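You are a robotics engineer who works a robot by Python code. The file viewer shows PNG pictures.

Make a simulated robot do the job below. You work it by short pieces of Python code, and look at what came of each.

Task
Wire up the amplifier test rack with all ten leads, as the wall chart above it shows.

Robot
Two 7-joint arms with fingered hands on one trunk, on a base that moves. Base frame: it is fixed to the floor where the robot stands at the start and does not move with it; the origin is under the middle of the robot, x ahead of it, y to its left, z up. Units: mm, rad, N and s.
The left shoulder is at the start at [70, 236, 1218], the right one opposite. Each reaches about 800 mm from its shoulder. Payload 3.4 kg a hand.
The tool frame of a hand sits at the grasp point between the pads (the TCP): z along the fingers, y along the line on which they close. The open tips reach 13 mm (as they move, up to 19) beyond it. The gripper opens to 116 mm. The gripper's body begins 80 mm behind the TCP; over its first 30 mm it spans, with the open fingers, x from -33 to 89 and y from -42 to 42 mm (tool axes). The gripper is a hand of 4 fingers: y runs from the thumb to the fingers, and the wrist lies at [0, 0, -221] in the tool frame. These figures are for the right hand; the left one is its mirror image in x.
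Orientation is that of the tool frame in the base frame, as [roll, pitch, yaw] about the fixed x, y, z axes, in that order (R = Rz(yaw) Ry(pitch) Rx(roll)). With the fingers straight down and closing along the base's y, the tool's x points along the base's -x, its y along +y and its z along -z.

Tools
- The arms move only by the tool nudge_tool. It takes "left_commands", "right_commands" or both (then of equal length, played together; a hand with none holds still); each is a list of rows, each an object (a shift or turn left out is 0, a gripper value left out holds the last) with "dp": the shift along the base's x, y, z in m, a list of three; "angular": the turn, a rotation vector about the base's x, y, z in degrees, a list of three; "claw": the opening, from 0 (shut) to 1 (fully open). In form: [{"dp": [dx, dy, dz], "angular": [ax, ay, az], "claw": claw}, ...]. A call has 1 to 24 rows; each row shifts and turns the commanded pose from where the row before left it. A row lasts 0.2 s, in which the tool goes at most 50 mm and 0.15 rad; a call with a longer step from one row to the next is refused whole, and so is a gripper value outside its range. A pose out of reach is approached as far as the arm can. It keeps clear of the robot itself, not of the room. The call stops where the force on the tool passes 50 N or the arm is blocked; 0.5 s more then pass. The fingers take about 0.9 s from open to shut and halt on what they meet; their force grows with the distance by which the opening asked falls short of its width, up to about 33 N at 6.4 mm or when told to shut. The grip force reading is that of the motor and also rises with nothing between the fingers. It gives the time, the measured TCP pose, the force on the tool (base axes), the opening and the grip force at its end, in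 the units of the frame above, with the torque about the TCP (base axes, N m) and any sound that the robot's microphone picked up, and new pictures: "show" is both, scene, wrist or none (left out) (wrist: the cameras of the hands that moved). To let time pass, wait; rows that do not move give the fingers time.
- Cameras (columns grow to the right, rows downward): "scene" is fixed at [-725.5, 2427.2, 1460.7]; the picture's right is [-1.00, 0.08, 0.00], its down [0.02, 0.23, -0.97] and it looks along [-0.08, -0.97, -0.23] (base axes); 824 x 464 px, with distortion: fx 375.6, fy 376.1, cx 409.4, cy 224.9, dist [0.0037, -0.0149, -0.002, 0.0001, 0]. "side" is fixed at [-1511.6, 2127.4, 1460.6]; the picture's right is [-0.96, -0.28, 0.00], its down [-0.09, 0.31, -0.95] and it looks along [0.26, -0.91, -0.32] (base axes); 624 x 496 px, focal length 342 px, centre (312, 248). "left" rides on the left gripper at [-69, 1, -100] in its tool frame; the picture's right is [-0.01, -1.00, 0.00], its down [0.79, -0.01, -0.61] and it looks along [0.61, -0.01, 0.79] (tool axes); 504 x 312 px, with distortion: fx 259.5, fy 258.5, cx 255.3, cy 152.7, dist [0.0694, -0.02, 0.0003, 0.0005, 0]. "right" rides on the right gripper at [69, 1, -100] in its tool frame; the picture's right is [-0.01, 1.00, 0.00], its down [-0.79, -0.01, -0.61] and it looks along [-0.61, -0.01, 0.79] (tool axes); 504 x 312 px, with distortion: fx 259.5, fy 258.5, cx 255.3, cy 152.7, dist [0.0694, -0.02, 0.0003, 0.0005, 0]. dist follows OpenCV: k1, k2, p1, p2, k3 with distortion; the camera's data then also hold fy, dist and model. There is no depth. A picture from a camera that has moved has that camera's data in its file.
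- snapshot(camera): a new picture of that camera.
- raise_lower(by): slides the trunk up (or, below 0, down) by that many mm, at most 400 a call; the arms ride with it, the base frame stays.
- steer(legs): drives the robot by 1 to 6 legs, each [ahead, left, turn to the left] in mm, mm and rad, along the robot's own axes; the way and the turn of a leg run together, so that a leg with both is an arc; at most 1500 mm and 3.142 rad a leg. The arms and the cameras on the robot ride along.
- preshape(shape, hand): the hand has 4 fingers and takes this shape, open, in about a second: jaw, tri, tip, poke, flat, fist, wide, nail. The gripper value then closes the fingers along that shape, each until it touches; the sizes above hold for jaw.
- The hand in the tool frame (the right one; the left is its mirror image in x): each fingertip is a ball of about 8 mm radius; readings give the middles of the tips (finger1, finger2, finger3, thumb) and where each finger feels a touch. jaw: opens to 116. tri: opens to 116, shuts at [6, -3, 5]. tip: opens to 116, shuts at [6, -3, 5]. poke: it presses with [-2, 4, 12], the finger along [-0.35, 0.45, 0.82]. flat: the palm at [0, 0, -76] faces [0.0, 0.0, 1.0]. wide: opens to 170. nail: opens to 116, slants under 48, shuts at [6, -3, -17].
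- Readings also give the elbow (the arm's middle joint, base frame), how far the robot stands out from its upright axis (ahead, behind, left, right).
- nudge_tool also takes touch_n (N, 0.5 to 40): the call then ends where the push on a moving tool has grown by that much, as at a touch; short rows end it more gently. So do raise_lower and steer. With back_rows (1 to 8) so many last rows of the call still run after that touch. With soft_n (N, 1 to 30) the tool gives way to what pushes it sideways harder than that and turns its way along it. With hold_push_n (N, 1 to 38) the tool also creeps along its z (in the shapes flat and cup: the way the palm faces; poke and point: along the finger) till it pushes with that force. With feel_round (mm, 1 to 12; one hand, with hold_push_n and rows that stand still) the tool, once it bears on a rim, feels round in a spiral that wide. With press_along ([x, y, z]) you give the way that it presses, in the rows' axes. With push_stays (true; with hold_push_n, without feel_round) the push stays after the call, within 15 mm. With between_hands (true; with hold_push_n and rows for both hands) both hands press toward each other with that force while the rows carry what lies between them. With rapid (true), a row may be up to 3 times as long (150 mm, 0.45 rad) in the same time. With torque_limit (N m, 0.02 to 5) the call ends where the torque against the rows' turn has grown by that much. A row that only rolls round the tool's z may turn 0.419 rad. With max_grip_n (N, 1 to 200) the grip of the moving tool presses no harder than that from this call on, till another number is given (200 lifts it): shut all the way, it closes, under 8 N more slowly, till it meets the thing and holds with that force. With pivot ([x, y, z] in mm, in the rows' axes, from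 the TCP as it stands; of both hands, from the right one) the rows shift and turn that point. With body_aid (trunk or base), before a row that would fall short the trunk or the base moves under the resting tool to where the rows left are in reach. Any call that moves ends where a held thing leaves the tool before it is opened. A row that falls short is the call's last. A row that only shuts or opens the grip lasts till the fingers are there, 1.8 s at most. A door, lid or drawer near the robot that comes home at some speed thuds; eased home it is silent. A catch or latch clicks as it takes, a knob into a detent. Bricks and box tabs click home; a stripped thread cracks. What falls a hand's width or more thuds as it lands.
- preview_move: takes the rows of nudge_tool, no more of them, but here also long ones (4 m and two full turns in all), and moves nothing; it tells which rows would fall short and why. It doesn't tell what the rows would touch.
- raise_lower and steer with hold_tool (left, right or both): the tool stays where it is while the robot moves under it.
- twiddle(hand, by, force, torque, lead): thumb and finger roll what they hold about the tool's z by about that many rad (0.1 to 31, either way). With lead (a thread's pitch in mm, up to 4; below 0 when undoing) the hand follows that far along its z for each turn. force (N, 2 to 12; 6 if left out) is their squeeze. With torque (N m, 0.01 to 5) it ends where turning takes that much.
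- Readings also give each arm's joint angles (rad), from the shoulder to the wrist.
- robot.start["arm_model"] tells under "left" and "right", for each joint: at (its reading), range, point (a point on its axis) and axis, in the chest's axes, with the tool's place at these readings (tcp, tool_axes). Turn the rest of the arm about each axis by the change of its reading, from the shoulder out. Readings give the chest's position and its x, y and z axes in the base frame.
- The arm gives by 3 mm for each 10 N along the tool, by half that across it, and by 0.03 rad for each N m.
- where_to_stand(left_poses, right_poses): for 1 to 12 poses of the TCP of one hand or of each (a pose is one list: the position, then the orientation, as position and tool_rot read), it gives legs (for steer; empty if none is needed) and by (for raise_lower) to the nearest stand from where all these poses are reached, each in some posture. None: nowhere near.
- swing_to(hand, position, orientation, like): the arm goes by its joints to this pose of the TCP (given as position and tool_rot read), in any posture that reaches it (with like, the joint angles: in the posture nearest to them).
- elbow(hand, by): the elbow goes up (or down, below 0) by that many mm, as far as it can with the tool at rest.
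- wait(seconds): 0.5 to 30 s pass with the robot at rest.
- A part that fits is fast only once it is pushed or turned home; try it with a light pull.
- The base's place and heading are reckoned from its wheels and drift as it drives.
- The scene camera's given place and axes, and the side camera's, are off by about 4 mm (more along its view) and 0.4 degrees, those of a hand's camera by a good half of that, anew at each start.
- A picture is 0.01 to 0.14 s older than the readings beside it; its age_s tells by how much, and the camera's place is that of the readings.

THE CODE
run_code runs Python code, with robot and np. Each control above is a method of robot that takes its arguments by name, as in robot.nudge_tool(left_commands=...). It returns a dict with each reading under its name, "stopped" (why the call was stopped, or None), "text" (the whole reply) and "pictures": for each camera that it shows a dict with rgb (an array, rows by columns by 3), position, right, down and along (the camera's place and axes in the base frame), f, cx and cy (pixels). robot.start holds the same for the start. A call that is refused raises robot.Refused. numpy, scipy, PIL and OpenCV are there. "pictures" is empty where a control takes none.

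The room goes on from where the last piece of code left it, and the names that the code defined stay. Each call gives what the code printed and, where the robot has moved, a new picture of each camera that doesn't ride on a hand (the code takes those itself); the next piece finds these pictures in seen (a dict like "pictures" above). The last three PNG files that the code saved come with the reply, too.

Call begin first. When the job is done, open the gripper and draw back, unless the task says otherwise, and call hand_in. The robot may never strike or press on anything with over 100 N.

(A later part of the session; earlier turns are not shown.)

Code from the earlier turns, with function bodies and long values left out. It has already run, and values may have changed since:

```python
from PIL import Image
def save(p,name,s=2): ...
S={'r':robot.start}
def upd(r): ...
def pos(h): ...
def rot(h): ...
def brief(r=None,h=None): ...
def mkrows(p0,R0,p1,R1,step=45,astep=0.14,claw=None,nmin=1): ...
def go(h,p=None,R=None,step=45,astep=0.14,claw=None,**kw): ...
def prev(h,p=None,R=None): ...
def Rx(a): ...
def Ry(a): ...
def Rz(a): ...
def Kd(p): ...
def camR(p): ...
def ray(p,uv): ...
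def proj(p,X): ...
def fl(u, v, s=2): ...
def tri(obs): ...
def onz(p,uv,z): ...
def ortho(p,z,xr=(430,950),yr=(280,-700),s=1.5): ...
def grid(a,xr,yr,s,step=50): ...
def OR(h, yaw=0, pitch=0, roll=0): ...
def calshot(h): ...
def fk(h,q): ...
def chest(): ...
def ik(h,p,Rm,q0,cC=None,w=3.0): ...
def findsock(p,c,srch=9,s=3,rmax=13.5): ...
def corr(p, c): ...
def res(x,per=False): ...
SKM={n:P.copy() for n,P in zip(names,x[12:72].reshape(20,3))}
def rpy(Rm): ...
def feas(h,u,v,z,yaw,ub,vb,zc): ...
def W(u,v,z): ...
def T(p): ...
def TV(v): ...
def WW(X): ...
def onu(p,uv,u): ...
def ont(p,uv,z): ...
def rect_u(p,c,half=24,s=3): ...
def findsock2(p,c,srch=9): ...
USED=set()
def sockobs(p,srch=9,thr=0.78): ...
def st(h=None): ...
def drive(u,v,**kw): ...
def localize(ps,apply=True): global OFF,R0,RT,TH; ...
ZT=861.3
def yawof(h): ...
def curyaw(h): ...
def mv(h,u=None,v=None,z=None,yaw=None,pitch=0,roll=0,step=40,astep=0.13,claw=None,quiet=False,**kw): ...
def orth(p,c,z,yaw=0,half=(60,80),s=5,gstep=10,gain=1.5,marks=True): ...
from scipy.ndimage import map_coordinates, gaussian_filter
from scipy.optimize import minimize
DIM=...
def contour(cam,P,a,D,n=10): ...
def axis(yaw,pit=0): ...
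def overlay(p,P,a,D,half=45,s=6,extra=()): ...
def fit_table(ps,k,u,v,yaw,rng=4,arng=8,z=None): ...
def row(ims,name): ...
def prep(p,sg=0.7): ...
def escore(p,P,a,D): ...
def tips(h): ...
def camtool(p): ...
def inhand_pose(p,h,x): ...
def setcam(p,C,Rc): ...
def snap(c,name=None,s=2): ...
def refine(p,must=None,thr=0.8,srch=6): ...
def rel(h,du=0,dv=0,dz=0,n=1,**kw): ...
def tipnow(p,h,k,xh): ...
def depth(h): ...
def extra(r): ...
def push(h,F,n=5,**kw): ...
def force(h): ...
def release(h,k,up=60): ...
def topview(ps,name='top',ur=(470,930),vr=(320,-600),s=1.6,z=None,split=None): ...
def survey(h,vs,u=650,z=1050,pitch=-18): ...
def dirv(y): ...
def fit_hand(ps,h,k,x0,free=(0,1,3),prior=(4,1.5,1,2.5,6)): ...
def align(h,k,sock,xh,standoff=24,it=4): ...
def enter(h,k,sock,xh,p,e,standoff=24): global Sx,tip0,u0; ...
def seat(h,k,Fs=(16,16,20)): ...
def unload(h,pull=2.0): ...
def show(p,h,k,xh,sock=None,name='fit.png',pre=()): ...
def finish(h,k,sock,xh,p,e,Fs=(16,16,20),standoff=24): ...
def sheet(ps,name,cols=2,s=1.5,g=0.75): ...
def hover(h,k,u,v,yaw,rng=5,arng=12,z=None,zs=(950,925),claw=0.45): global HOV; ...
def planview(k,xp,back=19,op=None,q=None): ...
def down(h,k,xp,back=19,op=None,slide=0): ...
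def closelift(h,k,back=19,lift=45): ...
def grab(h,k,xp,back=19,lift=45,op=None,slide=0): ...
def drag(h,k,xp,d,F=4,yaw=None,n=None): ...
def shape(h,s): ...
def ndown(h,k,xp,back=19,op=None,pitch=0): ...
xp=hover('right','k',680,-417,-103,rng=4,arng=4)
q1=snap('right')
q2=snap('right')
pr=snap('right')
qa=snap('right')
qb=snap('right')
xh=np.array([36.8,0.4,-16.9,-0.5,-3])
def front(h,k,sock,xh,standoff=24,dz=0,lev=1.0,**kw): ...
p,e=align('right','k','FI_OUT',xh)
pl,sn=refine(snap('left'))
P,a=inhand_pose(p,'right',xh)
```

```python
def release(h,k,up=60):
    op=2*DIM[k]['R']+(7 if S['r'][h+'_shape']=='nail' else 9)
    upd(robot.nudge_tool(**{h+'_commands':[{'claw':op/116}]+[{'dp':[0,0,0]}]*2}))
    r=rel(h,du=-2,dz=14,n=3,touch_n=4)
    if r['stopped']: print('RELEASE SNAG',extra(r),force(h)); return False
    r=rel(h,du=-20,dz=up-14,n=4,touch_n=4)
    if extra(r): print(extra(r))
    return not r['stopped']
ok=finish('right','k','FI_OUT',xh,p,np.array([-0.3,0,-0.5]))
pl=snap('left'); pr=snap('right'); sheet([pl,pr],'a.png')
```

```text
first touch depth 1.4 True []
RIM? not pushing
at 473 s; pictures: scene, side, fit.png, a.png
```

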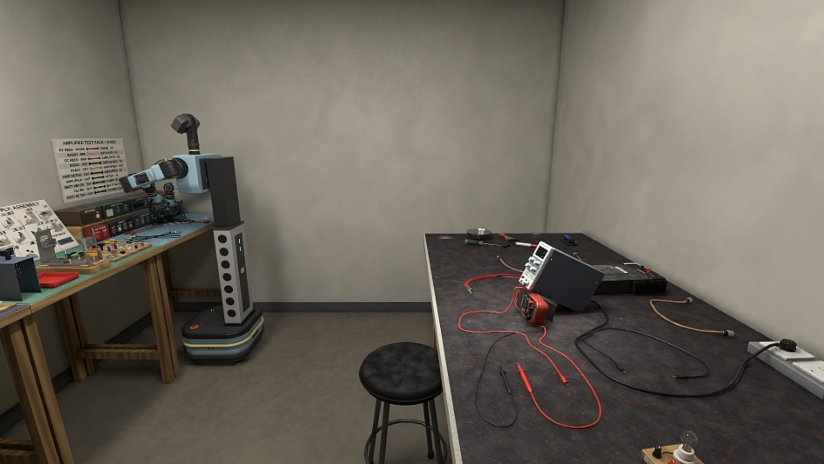

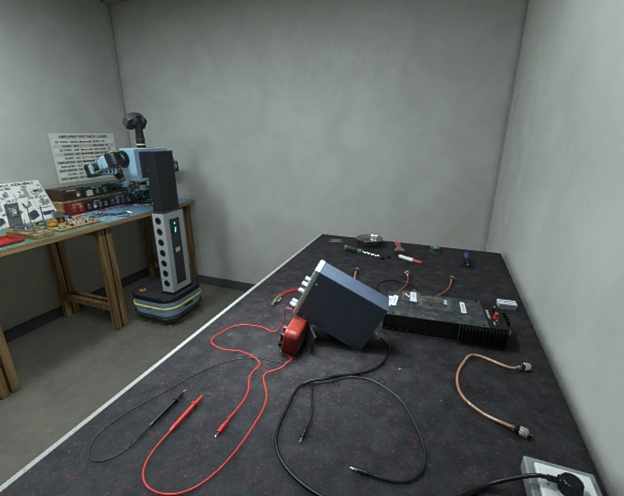

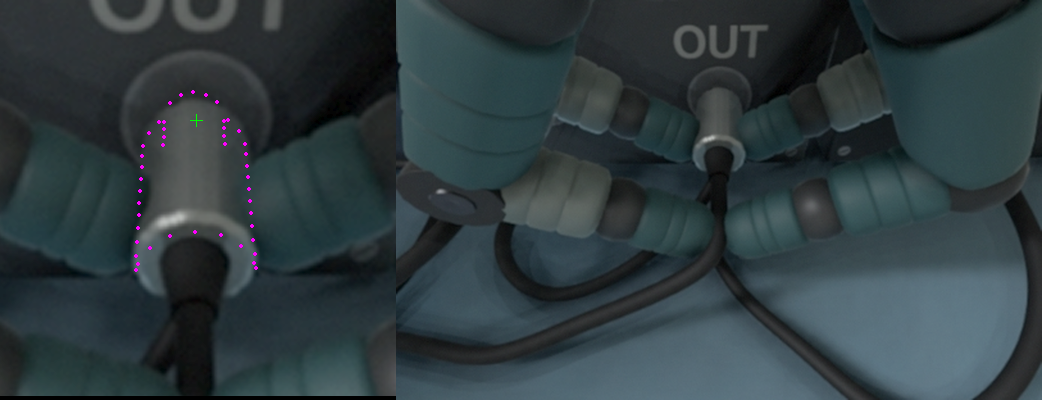

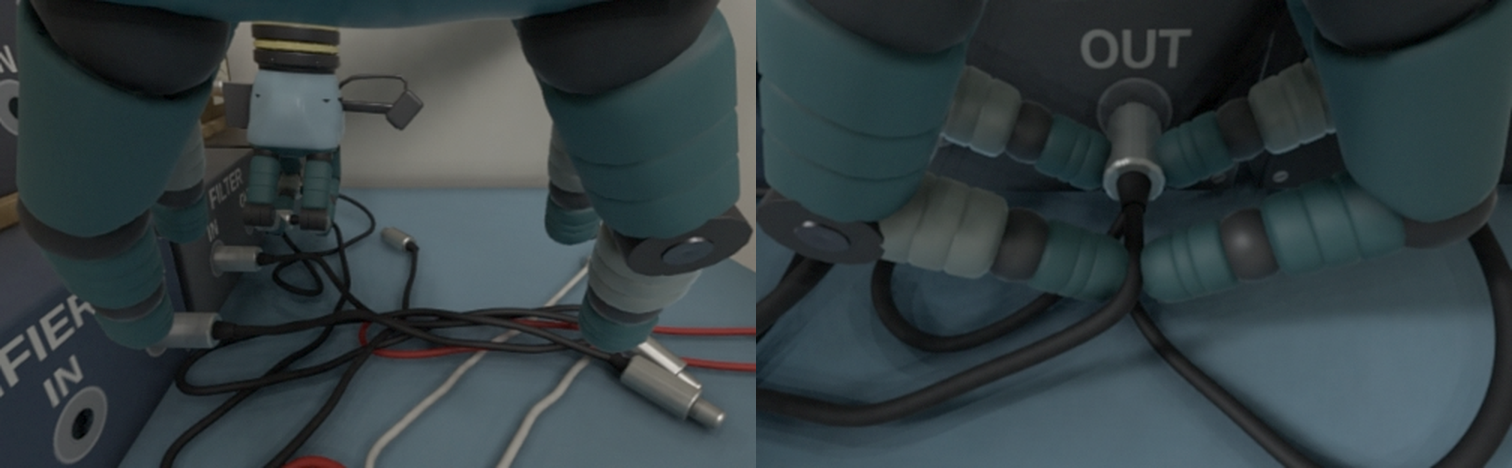

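```python
def seatfinish(h,k,sock,xh,Fs=(16,16,20)):
    ok=seat(h,k,Fs)
    if not ok: print('NO SNAP'); show(snap(h),h,k,xh,sock); return False
    if not unload(h): print('PULL TEST FAILED'); show(snap(h),h,k,xh,sock); return False
    USED.add(sock); ok=release(h,k); print(sock,'done',ok); return ok
if seatfinish('right','k','FI_OUT',xh):
    pl=snap('left'); mv('left',780,-50,1020,pitch=20); mv('left',720,200,1060,yaw=-30)
    mv('right',780,-380,1040)
    SR=survey('right',[-360],z=1040); topview(SR,ur=(550,930),vr=(-130,-600),s=2.2); sheet([pl],'a.png')
```

```text
push 16 depth 9.7 F [-9.4 -2.  -0.3] T [ 867.  -389.1  878.7] ['heard: snap']
push 14 depth 9.8 F [-13.4  -2.6  -0.9] T [ 867.1 -389.2  878.7] []
pull [ 4.6 -3.3 -1.2] depth 8.1
FI_OUT done True
at 496 s; pictures: scene, side, top.png, a.png
```

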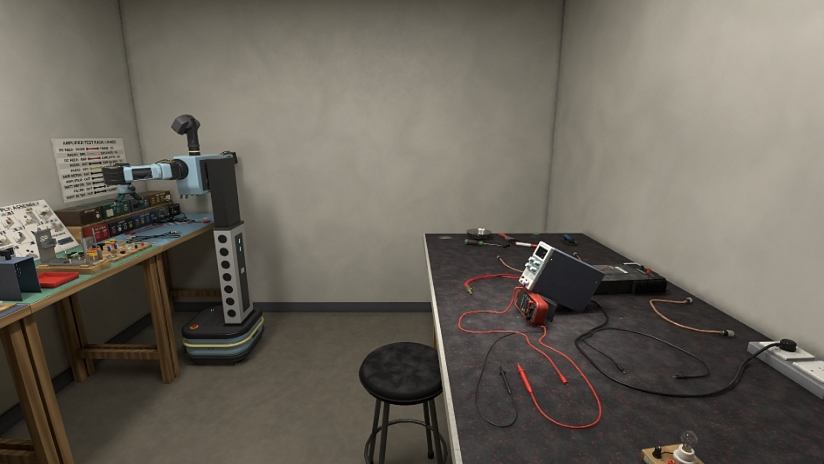

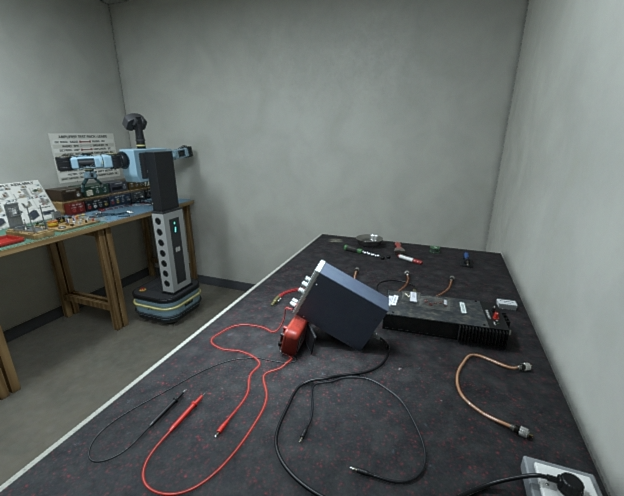

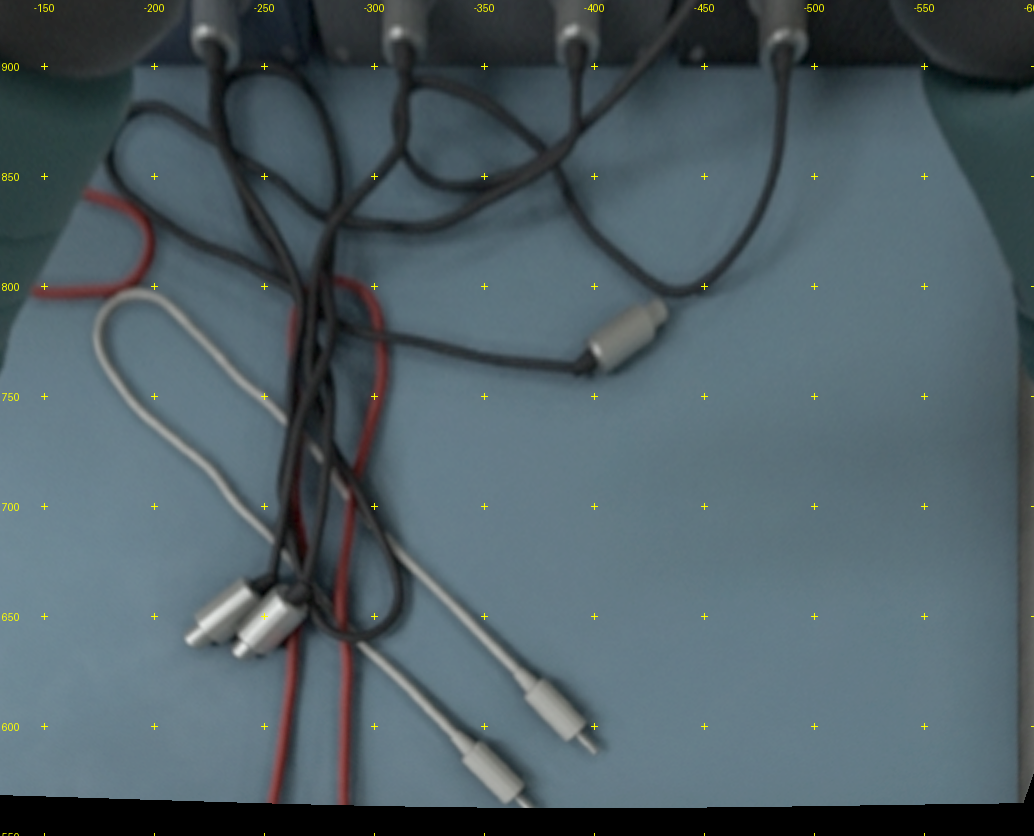

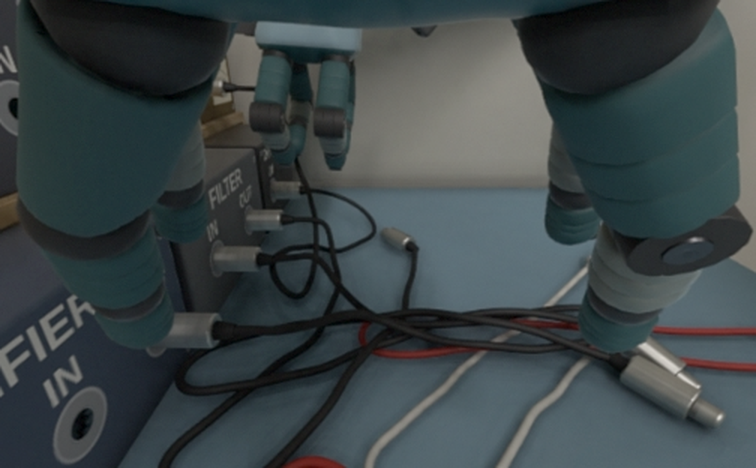

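```python
def unload(h,pull=1.5):
    F=force(h)
    if F[0]<-3: rel(h,du=(F[0]+1.5)/2.6,n=2)
    for i in range(8):
        F=force(h)
        if F[0]>pull: break
        rel(h,du=-min(1.2,max(0.5,(pull+0.3-F[0])/2.8)))
    print('pull',np.round(F,1),'depth',round(depth(h),1)); held=F[0]>pull
    push(h,8,n=8); F=force(h); rel(h,du=F[0]/2.6,n=2); return held
xp=hover('right','k',775,-413,-58,rng=4,arng=8)
drag('right','k',xp,(-28,-18),yaw=-100,n=10)
mv('right',750,-400,975,yaw=-90,claw=0.7); q=snap('right')
row([HOV[0],orth(q,(750,-420),ZT+6,0,half=(75,75),s=3,gain=1.3)],'a.png')
```

```text
plug centre [ 772.2 -412.   -54.1] score 3.21
plug centre [ 772.5 -411.8  -54.3] score 3.07
touch z 883.7
right T [ 748.7 -410.9  884.2] elb [ 483. -507. 1226.] F [1.5 0.8 4.9] w 2.9 g 0.1 q [ 0.65  1.42 -1.09  1.86  1.31 -1.18  0.64]
t 508.5 stop None chest z 1271.0
at 511 s; pictures: scene, side, a.png
```

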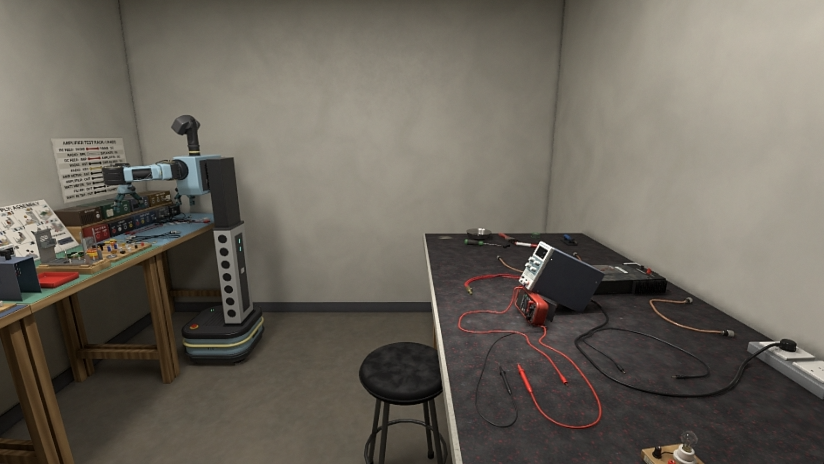

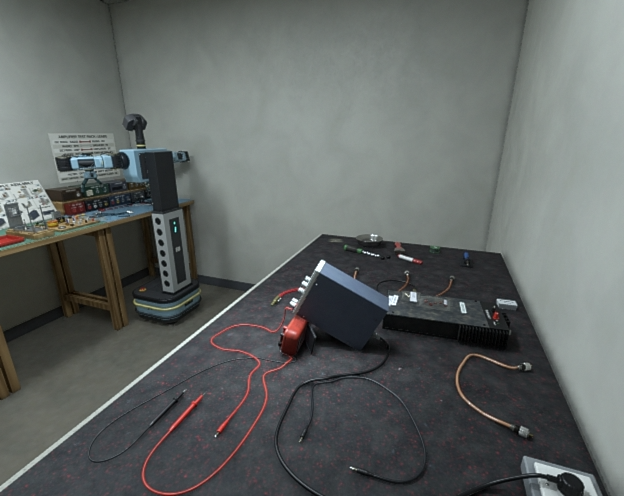

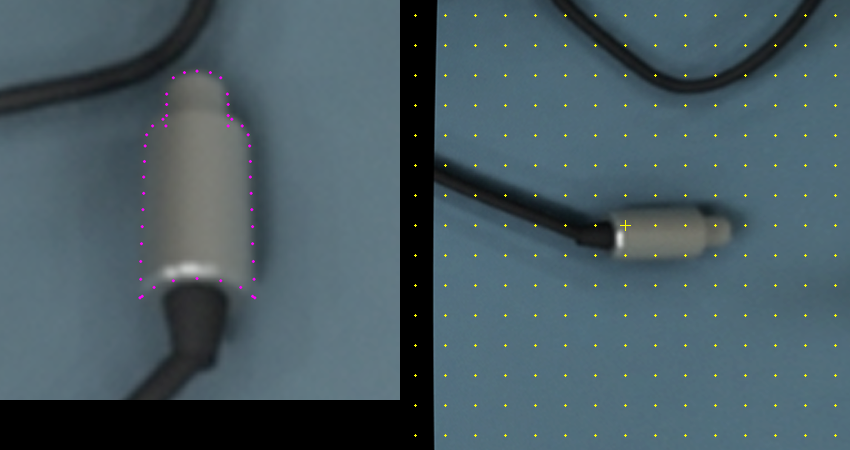

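```python
def rearscore(p,P,a,D):
    if 'gl' not in p:
        f=np.log(p['rgb'].astype(np.float32).mean(2)+8); p['gl']=[gaussian_filter(f,0.7,order=o) for o in ((0,1),(1,0))]
    w=np.array(p['position'])-P; w=w-a*(w@a); w/=np.linalg.norm(w); s=np.cross(a,w)
    th=np.radians(np.linspace(-80,80,11)); C=P-a*D['L']
    U=proj(p,C+4.5*(np.cos(th)[:,None]*w+np.sin(th)[:,None]*s)); t=np.gradient(U,axis=0); t/=np.linalg.norm(t,axis=1)[:,None]
    N=np.c_[-t[:,1],t[:,0]]
    if np.sum(N*(U-proj(p,C)[0]))<0: N=-N
    co=[U[:,1],U[:,0]]
    return 4*np.mean(map_coordinates(p['gl'][0],co,order=1)*N[:,0]+map_coordinates(p['gl'][1],co,order=1)*N[:,1])
def fit_hand2(ps,h,k,x0,zp):
    D=DIM[k]; x0=np.array([x0,0.4,0,0.]); pr=np.array([3,1.5,3,6])
    def X(y): return np.array([y[0],y[1],zp-(y[0]-19)*np.tan(np.radians(y[3])),y[2],y[3]])
    def f(y):
        x=X(y); return -np.mean([escore(p,*inhand_pose(p,h,x),D)+(rearscore(p,*inhand_pose(p,h,x),D) if k=='k' else 0) for p in ps])+0.04*np.sum(((y-x0)/pr)**2)
    c=sorted([(f(x0+[dx,0,0,dp]),dx,dp) for dx in np.arange(-5,5.1,1.) for dp in np.arange(-12,12.1,2.)]); best=None
    for _,dx,dp in c[:3]:
        y0=x0+[dx,0,0,dp]
        s=minimize(f,y0,method='Nelder-Mead',options=dict(initial_simplex=y0+np.r_[np.zeros((1,4)),np.diag([1,0.7,2,2.])],xatol=.03,fatol=1e-3))
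        if best is None or s.fun<best.fun: best=s
    x=X(best.x); print('in hand',np.round(x,1),'score',round(-best.fun,2)); return x
fit_hand2([q1,q2],'right','k',38,-18.3)
ZP={'k':-18.4}
def nclose(h,k,back=19,lift=40,F=8,Fend=200):
    upd(robot.nudge_tool(**{h+'_commands':[{'claw':0}]+[{'dp':[0,0,0]}]*4},max_grip_n=F,hold_push_n=3)); tips(h)
    rel(h,dz=16,n=3)
    upd(robot.nudge_tool(**{h+'_commands':[{'claw':0}]+[{'dp':[0,0,0]}]*2},max_grip_n=Fend)); q0=snap(h)
    rel(h,dz=lift-16,n=3); q1=snap(h); tips(h)
    tc=S['r'].get(h+'_touch')
    if not tc or tc[1] is None or tc[2] is None: print('NO GRIP?')
    return fit_hand2([q0,q1],h,k,19+back,ZP.get(k,-17)),q1
def ngrab(h,k,xp,back=19,op=None,lift=40,**kw):
    shape(h,'nail'); ndown(h,k,xp,back,op); z=T(snap(h)['tp'])[2]
    if z>854.6: sheet([snap(h)],'a.png'); raise Exception('fingers stand high: %.1f'%z)
    return nclose(h,k,back,lift,**kw)
xp=hover('right','k',747,-429,-88,rng=4,arng=4)
xh,q=ngrab('right','k',xp); show(q,'right','k',xh,pre=[HOV[0]])
```

```text
in hand [ 38.1   0.3 -16.5  -1.   -5.3] score 4.43
plug centre [ 746.6 -427.1  -87.2] score 3.22
plug centre [ 746.6 -427.3  -87.4] score 3.12
ndown: err [ 0.3 -0.3] z 852.0 touch
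tips [[19.0, 22.2, -17.1], [-19.5, 21.9, -16.4], [-19.0, -21.1, -18.3], [19.6, -20.6, -18.2]] []
tips [[19.7, 10.0, -17.3], [-19.0, 13.3, -18.4], [-18.8, -13.0, -18.2], [19.1, -6.9, -18.6]] [('right_touch', [[17.4, 6.9, -8.5], [-18.6, 8.2, -17.0], [-19.2, -8.1, -18.8], None])]
tips [[19.0, 8.0, -17.7], [-19.3, 12.8, -18.3], [-19.4, -11.8, -18.7], [18.8, -7.0, -19.7]] [('right_touch', [None, [-17.7, 7.8, -17.7], [-19.4, -7.8, -18.6], None])]
in hand [ 41.2  -0.8 -16.2  -2.   -5.6] score 3.43
at 529 s; pictures: scene, side, fit.png
```

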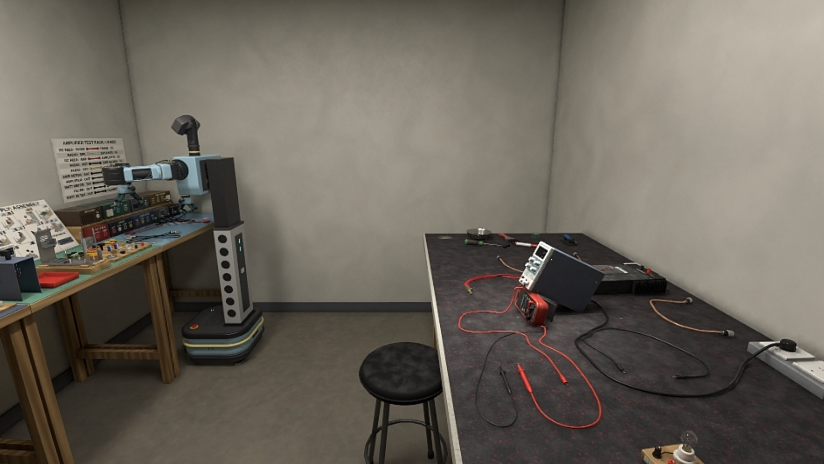

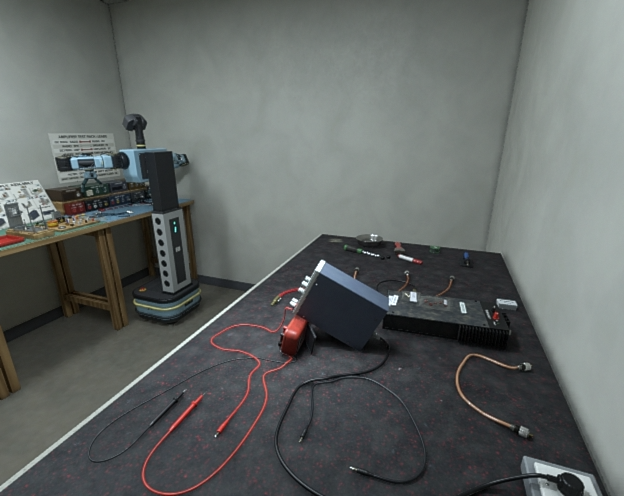

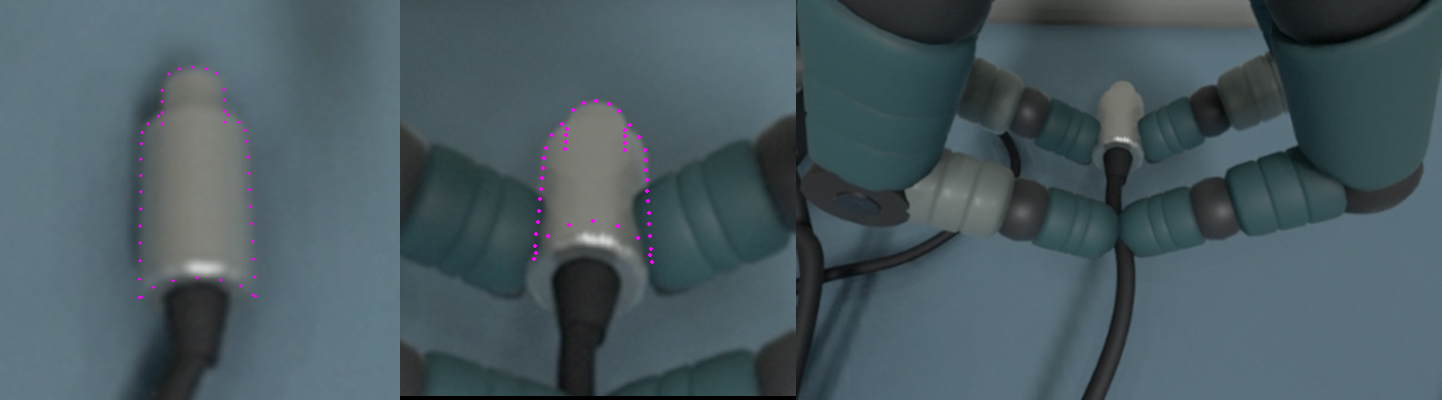

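```python
def rearscore(p,P,a,D):
    if 'gl2' not in p:
        L=p['rgb'].astype(np.float32).mean(2); cap=np.percentile(L[100:260,180:330],55)
        f=np.log(np.minimum(L,cap)+8); p['gl2']=[gaussian_filter(f,0.8,order=o) for o in ((0,1),(1,0))]
    w=np.array(p['position'])-P; w=w-a*(w@a); w/=np.linalg.norm(w); s=np.cross(a,w)
    th=np.radians(np.linspace(-90,90,13)); C=P-a*D['L']; t_=np.linspace(1.5,7,4)[:,None]
    segs=[C+4.5*(np.cos(th)[:,None]*w+np.sin(th)[:,None]*s)]+[C-t_*a+sg*(4.5-t_*0.13)*s for sg in (1,-1)]
    c0=proj(p,C-3*a)[0]; g=[]
    for sg in segs:
        U=proj(p,sg); t=np.gradient(U,axis=0); t/=np.linalg.norm(t,axis=1)[:,None]; N=np.c_[-t[:,1],t[:,0]]
        if np.sum(N*(U-c0))<0: N=-N
        co=[U[:,1],U[:,0]]; g.append(map_coordinates(p['gl2'][0],co,order=1)*N[:,0]+map_coordinates(p['gl2'][1],co,order=1)*N[:,1])
    return 12*np.mean(np.concatenate(g))
x_=fit_hand2([q1,q2],'right','k',38,-18.3)
xh=fit_hand2([q],'right','k',38,-18.3)
x2=fit_hand2([HOV[2]][:0]+[snap('right')],'right','k',38,-18.3)
row([overlay(q2,*inhand_pose(q2,'right',x_),DIM['k'],half=50,s=4),overlay(q,*inhand_pose(q,'right',xh),DIM['k'],half=50,s=4)],'a.png')
```

```text
in hand [ 38.1   0.3 -16.5  -1.   -5.4] score 7.3
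in hand [ 39.2  -0.6 -17.1  -3.4  -3.3] score 6.97
in hand [ 39.2  -0.6 -17.1  -3.3  -3.3] score 6.91
at 529 s; pictures: a.png
```

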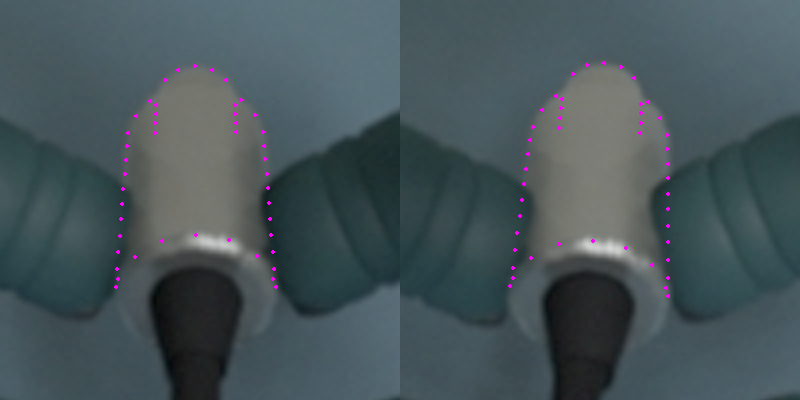

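```python
_contour=contour
def contour(cam,P,a,D,n=10):
    D2=dict(D); D2['l']=D['l']-D.get('ch',0); return _contour(cam,P,a,D2,n)
DIM['k']['ch']=1.8
x_=fit_hand2([q1,q2],'right','k',38,-18.3)
xh=fit_hand2([q],'right','k',38,-18.3)
def front(h,k,sock,xh,standoff=32,dz=0,lev=1.0,**kw):
    Sx=SKM[sock]; pit=-xh[4]*lev
    _,a=inhand_pose({'tp':np.zeros(3),'tR':OR(h,0,0)},h,xh); a=TV(a); yw=-np.degrees(np.arctan2(a[1],a[0])); yw=float(np.clip(yw,-4,4))
    Rm=OR(h,yw,pit); P,a=inhand_pose({'tp':np.zeros(3),'tR':Rm},h,xh); t=Sx-[standoff,0,-dz]-TV(P+a*DIM[k]['l'])
    return mv(h,*t,yaw=yw,pitch=pit,step=15,**kw)
mv('right',770,-400,960,yaw=0,step=15,astep=0.1); st('right')
r=mv('right',840,-412,985,step=10,touch_n=3); st('right'); qa=snap('right')
if not r['stopped']:
    r=front('right','k','W_IN',xh,touch_n=3); st('right')
    p,e=align('right','k','W_IN',xh,standoff=32); show(p,'right','k',xh,'W_IN')
```

```text
in hand [ 38.6   0.3 -17.   -0.8  -3.8] score 7.29
in hand [ 39.6  -0.6 -17.7  -3.4  -1.8] score 6.95
right T [ 771.9 -401.1  961.9] elb [ 490. -506. 1234.] F [ 0.2  0.5 -1.4] w 3.7 g 32.6 q [ 0.74  1.42 -0.94  1.91  1.4  -1.42 -1.1 ]
t 532.4 stop None chest z 1270.2
right T [ 838.3 -411.1  986.2] elb [ 539. -487. 1206.] F [ 0.1  0.2 -1.1] w 3.7 g 33.0 q [ 0.89  1.18 -0.9   1.61  1.34 -1.6  -1.23]
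t 535.8 stop None chest z 1269.8
right T [ 882.8 -415.3  977. ] elb [ 570. -466. 1196.] F [-0.2 -0.4 -0.9] w 3.7 g 33.3 q [ 0.98  1.05 -0.96  1.41  1.27 -1.57 -1.36]
t 538.0 stop None chest z 1269.8
align [-0.1 -1.   0.1] axis [0.  0.2] 2 | align [-0.5  0.2  0.1] axis [0.1 0.1] 1 |
at 539 s; pictures: scene, side, fit.png
```

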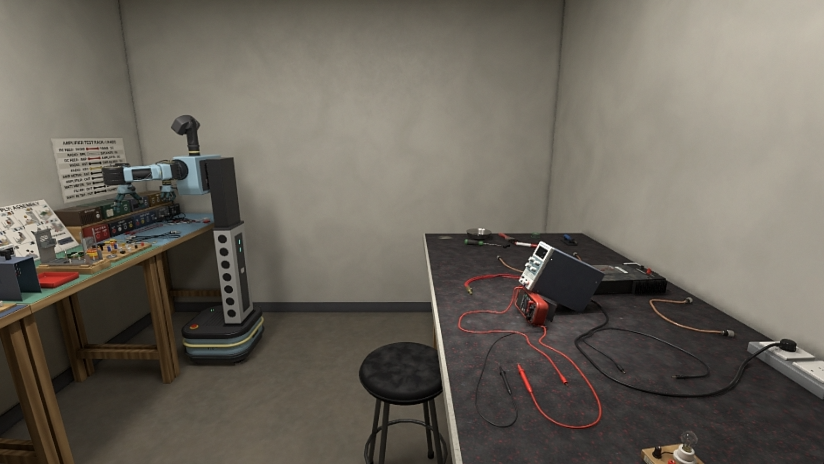

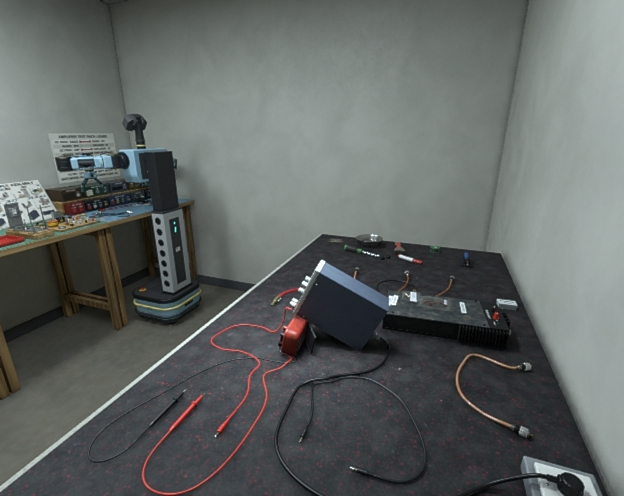

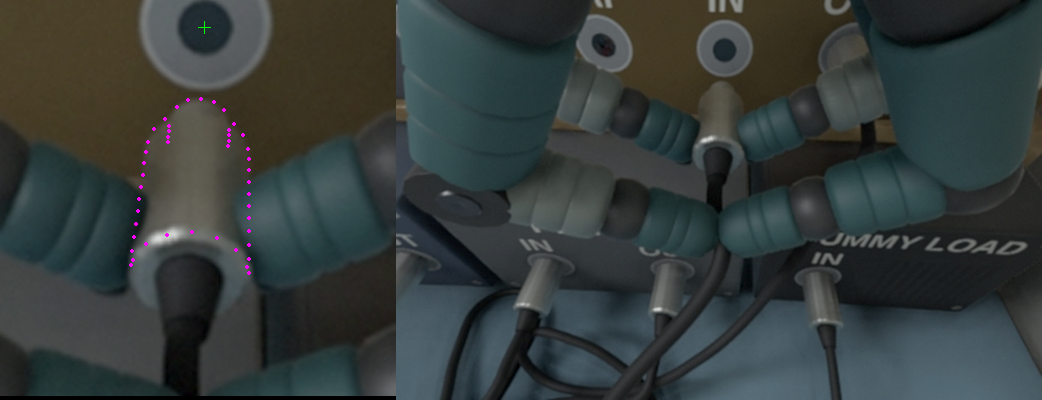

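```python
def finish(h,k,sock,xh,p,e,Fs=(16,16,20),standoff=32):
    d=enter(h,k,sock,xh,p,e,standoff)
    if d<1.3: print('RIM? not pushing'); show(snap(h),h,k,xh,sock); return False
    return seatfinish(h,k,sock,xh,Fs)
if finish('right','k','W_IN',xh,p,e):
    mv('right',780,-330,1070)
    SR=survey('right',[-290],z=1040); topview(SR,ur=(550,930),vr=(-60,-530),s=2.2)
```

```text
first touch depth 3.7 True []
push 16 depth 10.7 F [-8.5 -0.2 -0.5] T [ 924.3 -416.4  978. ] ['heard: snap']
push 14 depth 11.0 F [-10.7  -0.   -0.4] T [ 924.6 -416.5  978.7] []
pull [ 1.7 -2.2  2.6] depth 11.8
push 8 depth 12.3 F [-6.8 -1.5  0.7] T [ 926.  -416.8  977.7] []
W_IN done True
at 563 s; pictures: scene, side, top.png
```

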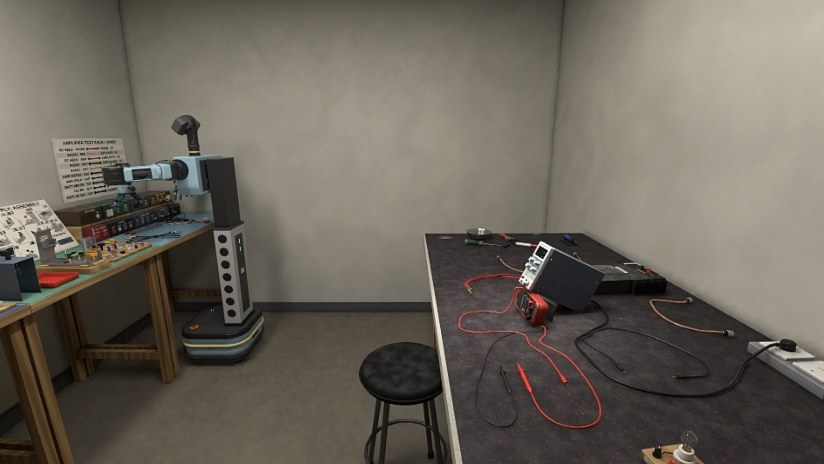

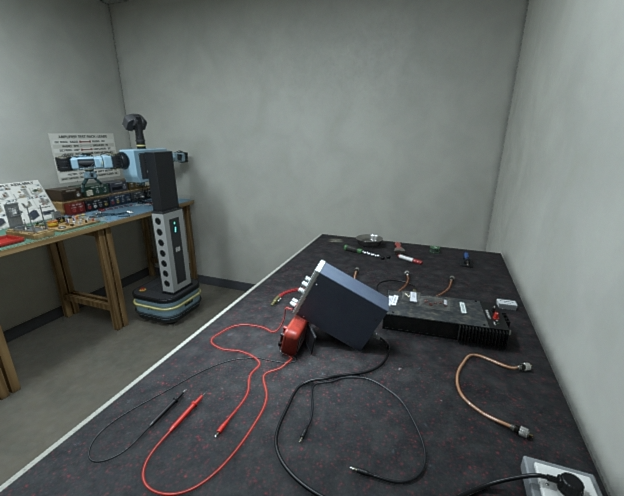

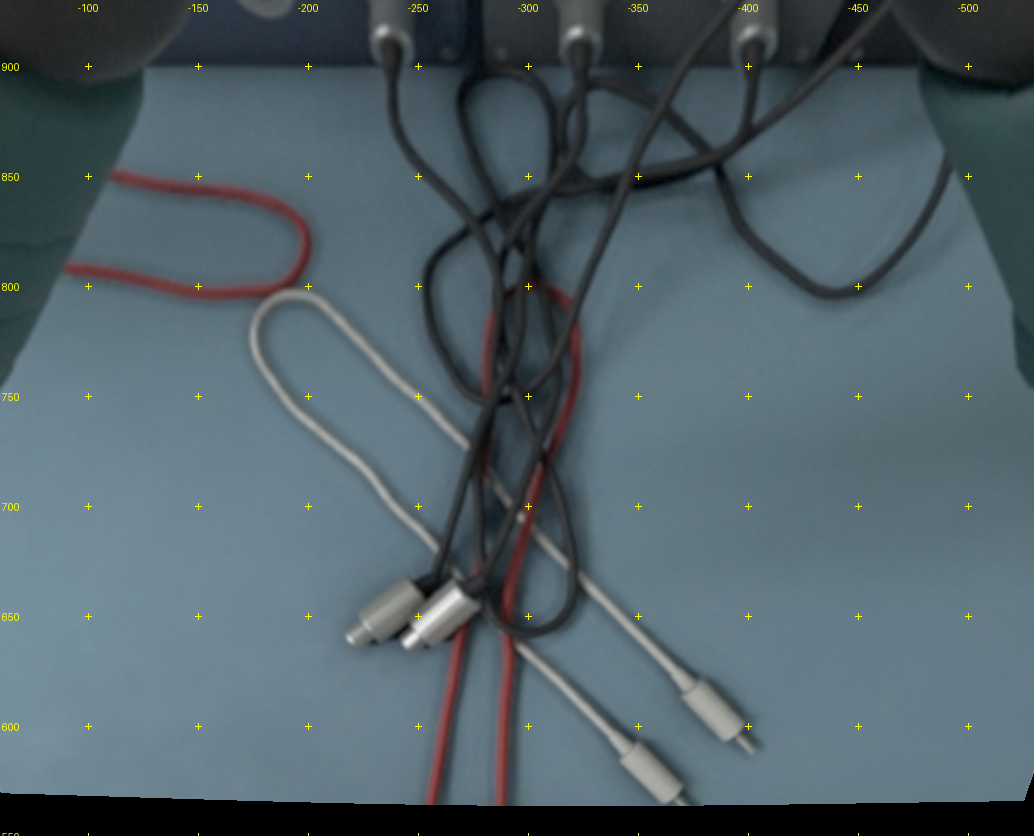

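```python
def hover(h,k,u,v,yaw,rng=5,arng=12,z=None,zs=(950,925),claw=0.45,flip=0):
    global HOV
    c=np.array([u,v])-dirv(yaw+flip)*23
    if T(pos(h))[2]<zs[0]: mv(h,z=zs[0]+20)
    mv(h,c[0],c[1],max(zs[0],min(1010,T(pos(h))[2])),yaw=yaw+flip,claw=claw); mv(h,c[0],c[1],zs[0],yaw=yaw+flip); q1=snap(h)
    x1,_=fit_table([q1],k,u,v,yaw,rng,arng,z)
    c=x1[:2]-dirv(x1[2]+flip)*23; mv(h,c[0],c[1],zs[1],yaw=x1[2]+flip); q2=snap(h)
    x2,ims=fit_table([q2],k,*x1,rng=1.5,arng=4,z=z)
    HOV=[ims[0].resize((400,400)),Image.fromarray((255*(q2['rgb']/255.)**0.75).astype(np.uint8)).rotate(180).resize((646,400),Image.LANCZOS),q2]
    return (x1+2*x2)/3
xp=hover('right','k',652,-237,128,rng=4,arng=8,flip=-180); st('right'); row(HOV[:2],'a.png')
```

```text
OFF TARGET right 46.7 [ 665. -254. 1025.] [ 0.77  1.39 -0.86  2.51  1.44 -1.63 -0.05]
OFF TARGET right 77.5 [ 664. -251. 1016.] [ 0.84  1.39 -0.96  2.51  1.42 -1.61  0.03]
plug centre [ 652.2 -239.   126. ] score 2.66
OFF TARGET right 74.4 [ 659. -244.  993.] [ 0.78  1.36 -1.    2.51  1.33 -1.58  0.16]
plug centre [ 651.9 -239.6  126.7] score 2.84
right T [ 658.7 -243.7  992.7] elb [ 504. -505. 1221.] F [ 0.5 -0.3  1.2] w 51.8 g 0.0 q [ 0.78  1.36 -1.    2.51  1.33 -1.58  0.16]
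t 566.0 stop None chest z 1268.8
at 566 s; pictures: scene, side, a.png
```

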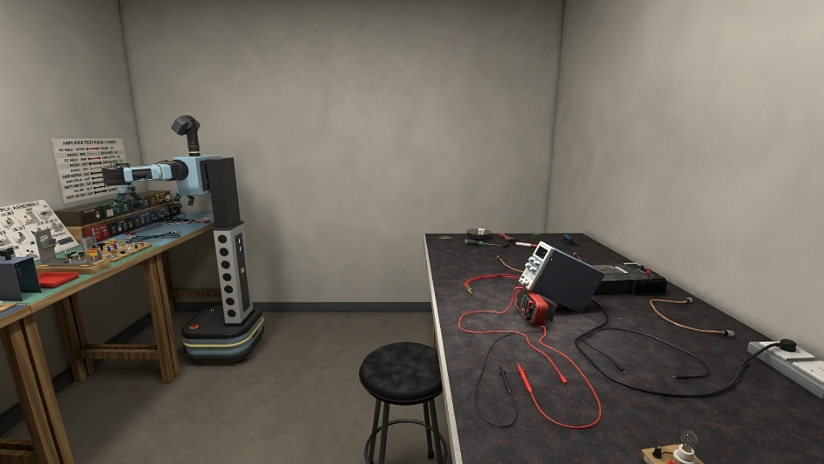

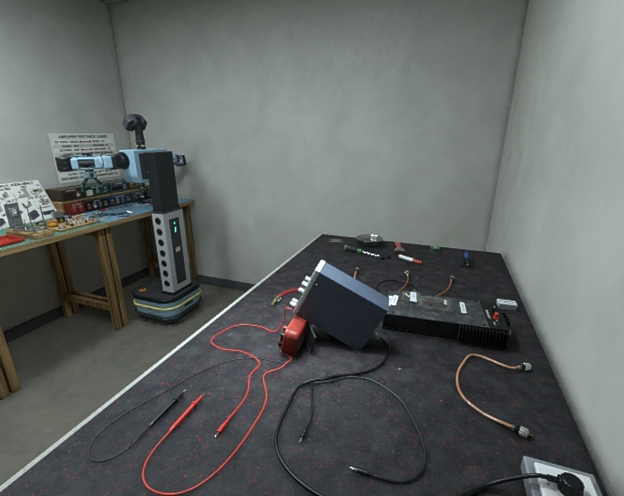

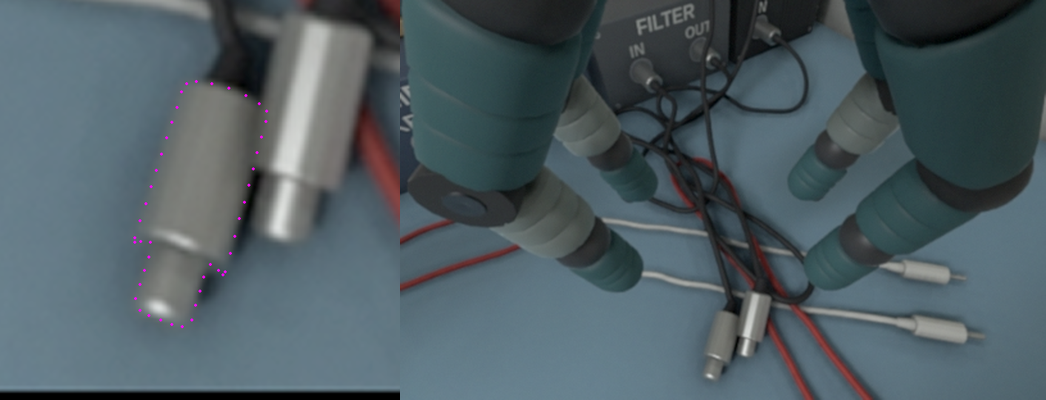

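```python
upd(robot.raise_lower(by=70)); st()
mv('right',670,-240,980,yaw=-53)
xp=hover('right','k',652,-239.5,126.5,rng=1.5,arng=4,flip=-180); st('right')
drag('right','k',[xp[0],xp[1],xp[2]-180],(-10,100),yaw=-80,n=20)
mv('right',670,-200,980,yaw=-30,claw=0.8); q=snap('right'); sheet([q],'a.png')
```

```text
left T [ 718.9  201.  1126.5] elb [ 566.  471. 1334.] F [ 0.1  0.  -0.4] w 116.3 g 0.1 q [ 1.54  1.14 -1.5   2.3   1.59 -1.61 -0.94]
right T [ 659.2 -242.9 1062.6] elb [ 502. -505. 1291.] F [ 0.2 -0.2  0.3] w 51.8 g 0.1 q [ 0.76  1.36 -0.97  2.52  1.33 -1.58  0.16]
t 567.4 stop None chest z 1337.2
plug centre [ 652.2 -241.   126.6] score 2.84
plug centre [ 652.8 -241.   127.3] score 2.68
right T [ 637.4 -223.4  923.7] elb [ 502. -483. 1232.] F [-0.4  0.1  0.2] w 51.8 g 0.2 q [ 0.5   1.18 -1.24  2.33  0.83 -1.35  0.53]
t 571.1 stop None chest z 1337.2
touch z 885.7
right T [ 640.9 -120.2  873.5] elb [ 530. -404. 1136.] F [-0.1 -2.9  5. ] w 3.9 g 0.1 q [ 0.4   0.72 -1.25  2.09  0.59 -1.52  1.08]
t 580.9 stop None chest z 1337.2
at 584 s; pictures: scene, side, a.png
```

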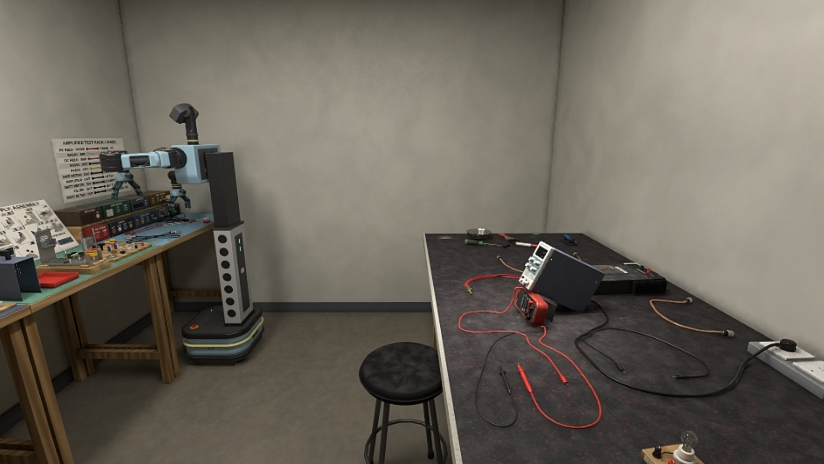

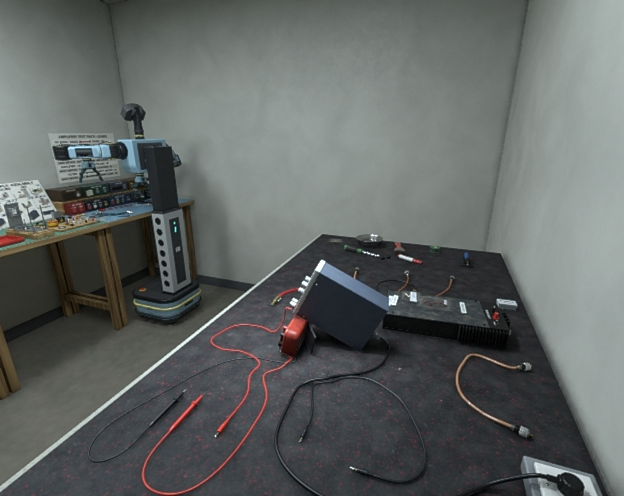

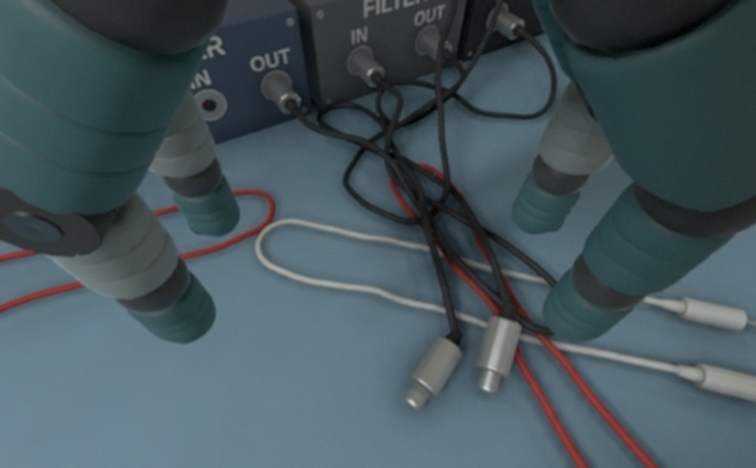

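```python
c=ont(q,fl(437,362,1.5),ZT+8.3); t=ont(q,fl(417,398,1.5),ZT+8.3); ya=np.degrees(np.arctan2(*(t-c)[1::-1])); print(c,ya)
xp=hover('right','k',c[0],c[1],ya,rng=4,arng=8,flip=-180)
drag('right','k',[xp[0],xp[1],xp[2]-180],dirv(xp[2]-90)*40,n=10)
mv('right',680,-190,980,yaw=-60,claw=0.8); q=snap('right')
row([HOV[0],orth(q,(670,-220),ZT+6,0,half=(80,90),s=3,gain=1.3)],'a.png')
```

```text
[ 659.856 -231.803  869.6  ] 116.20232539719485
plug centre [ 657.5 -228.7  112.4] score 2.85
plug centre [ 658.5 -230.7  112.5] score 2.73
touch z 884.1
right T [ 687.8 -196.6  887.8] elb [ 525. -447. 1183.] F [-0.3 -0.   0.2] w 2.1 g 0.1 q [ 0.49  0.95 -1.18  2.08  0.8  -1.38  0.69]
t 595.4 stop None chest z 1337.1
at 598 s; pictures: scene, side, a.png
```

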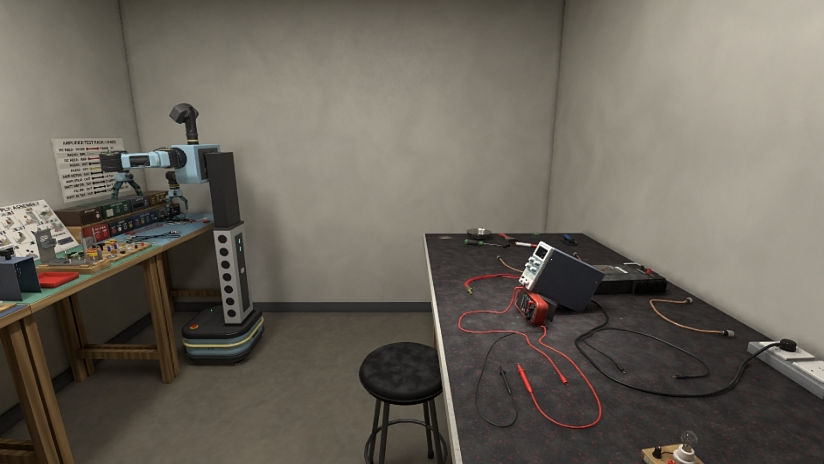

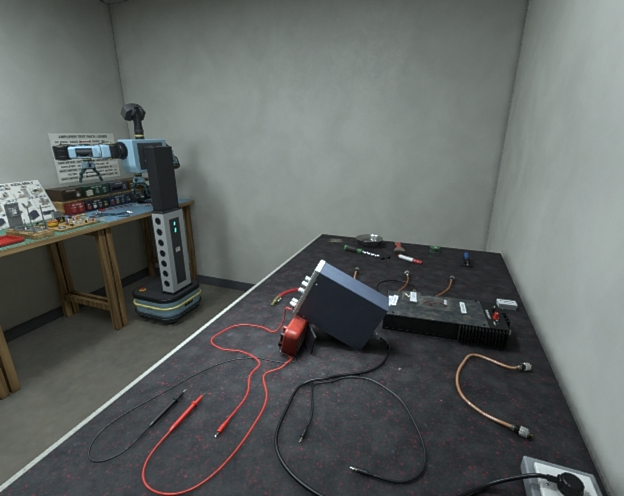

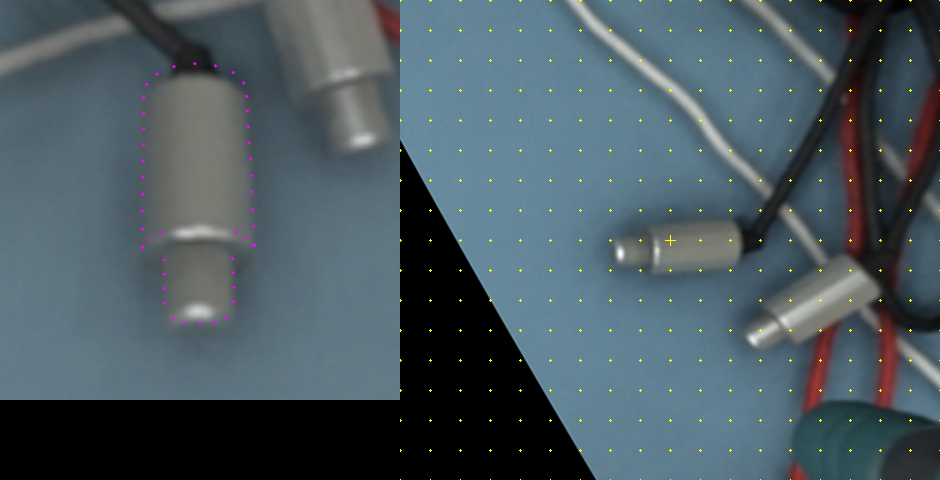

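```python
def rgrab(h,k,xp,op=None):
    shape(h,'nail'); ndown(h,k,[xp[0],xp[1],xp[2]-180],back=DIM[k]['L']/2,op=op); z=T(snap(h)['tp'])[2]
    upd(robot.nudge_tool(**{h+'_commands':[{'claw':0}]+[{'dp':[0,0,0]}]*4},max_grip_n=10,hold_push_n=3)); tips(h)
    rel(h,dz=10,n=2); upd(robot.nudge_tool(**{h+'_commands':[{'claw':0}]},max_grip_n=25))
def putdown(h,k):
    z=T(pos(h))[2]; nail=S['r'][h+'_shape']=='nail'
    rel(h,dz=(855 if nail else 877)-z,n=max(2,int((z-853)/4)),touch_n=3)
    upd(robot.nudge_tool(**{h+'_commands':[{'claw':(2*DIM[k]['R']+10)/116}]+[{'dp':[0,0,0]}]*2},max_grip_n=200)); rel(h,dz=40,n=4)
xp=hover('right','k',668,-228,93,rng=4,arng=8,flip=-180)
rgrab('right','k',xp); qa=snap('right')
r=mv('right',640,-80,868,yaw=-70,step=8,astep=0.05,touch_n=4); st('right'); qb=snap('right')
sheet([qa,qb],'a.png')
```

```text
plug centre [ 666.7 -224.6   93.7] score 2.96
plug centre [ 666.5 -225.4   94.5] score 2.8
ndown: err [-1.4 -2.1] z 852.6 touch
tips [[18.3, 20.7, -18.2], [-18.1, 20.9, -17.7], [-19.0, -20.2, -16.8], [19.2, -20.9, -17.2]] []
tips [[19.1, 5.7, -19.6], [-18.9, 14.3, -18.8], [-19.1, -12.9, -19.3], [19.4, -4.8, -19.7]] [('right_touch', [None, [-17.0, 7.7, -18.7], [-19.0, -8.9, -16.3], None])]
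right T [641.5 -80.2 868.6] elb [ 544. -370. 1122.] F [ 0.1 -0.1  0.6] w 2.5 g 25.4 q [ 0.45  0.58 -1.31  2.    0.58 -1.55  0.96]
t 618.8 stop None chest z 1335.4
at 619 s; pictures: scene, side, a.png
```

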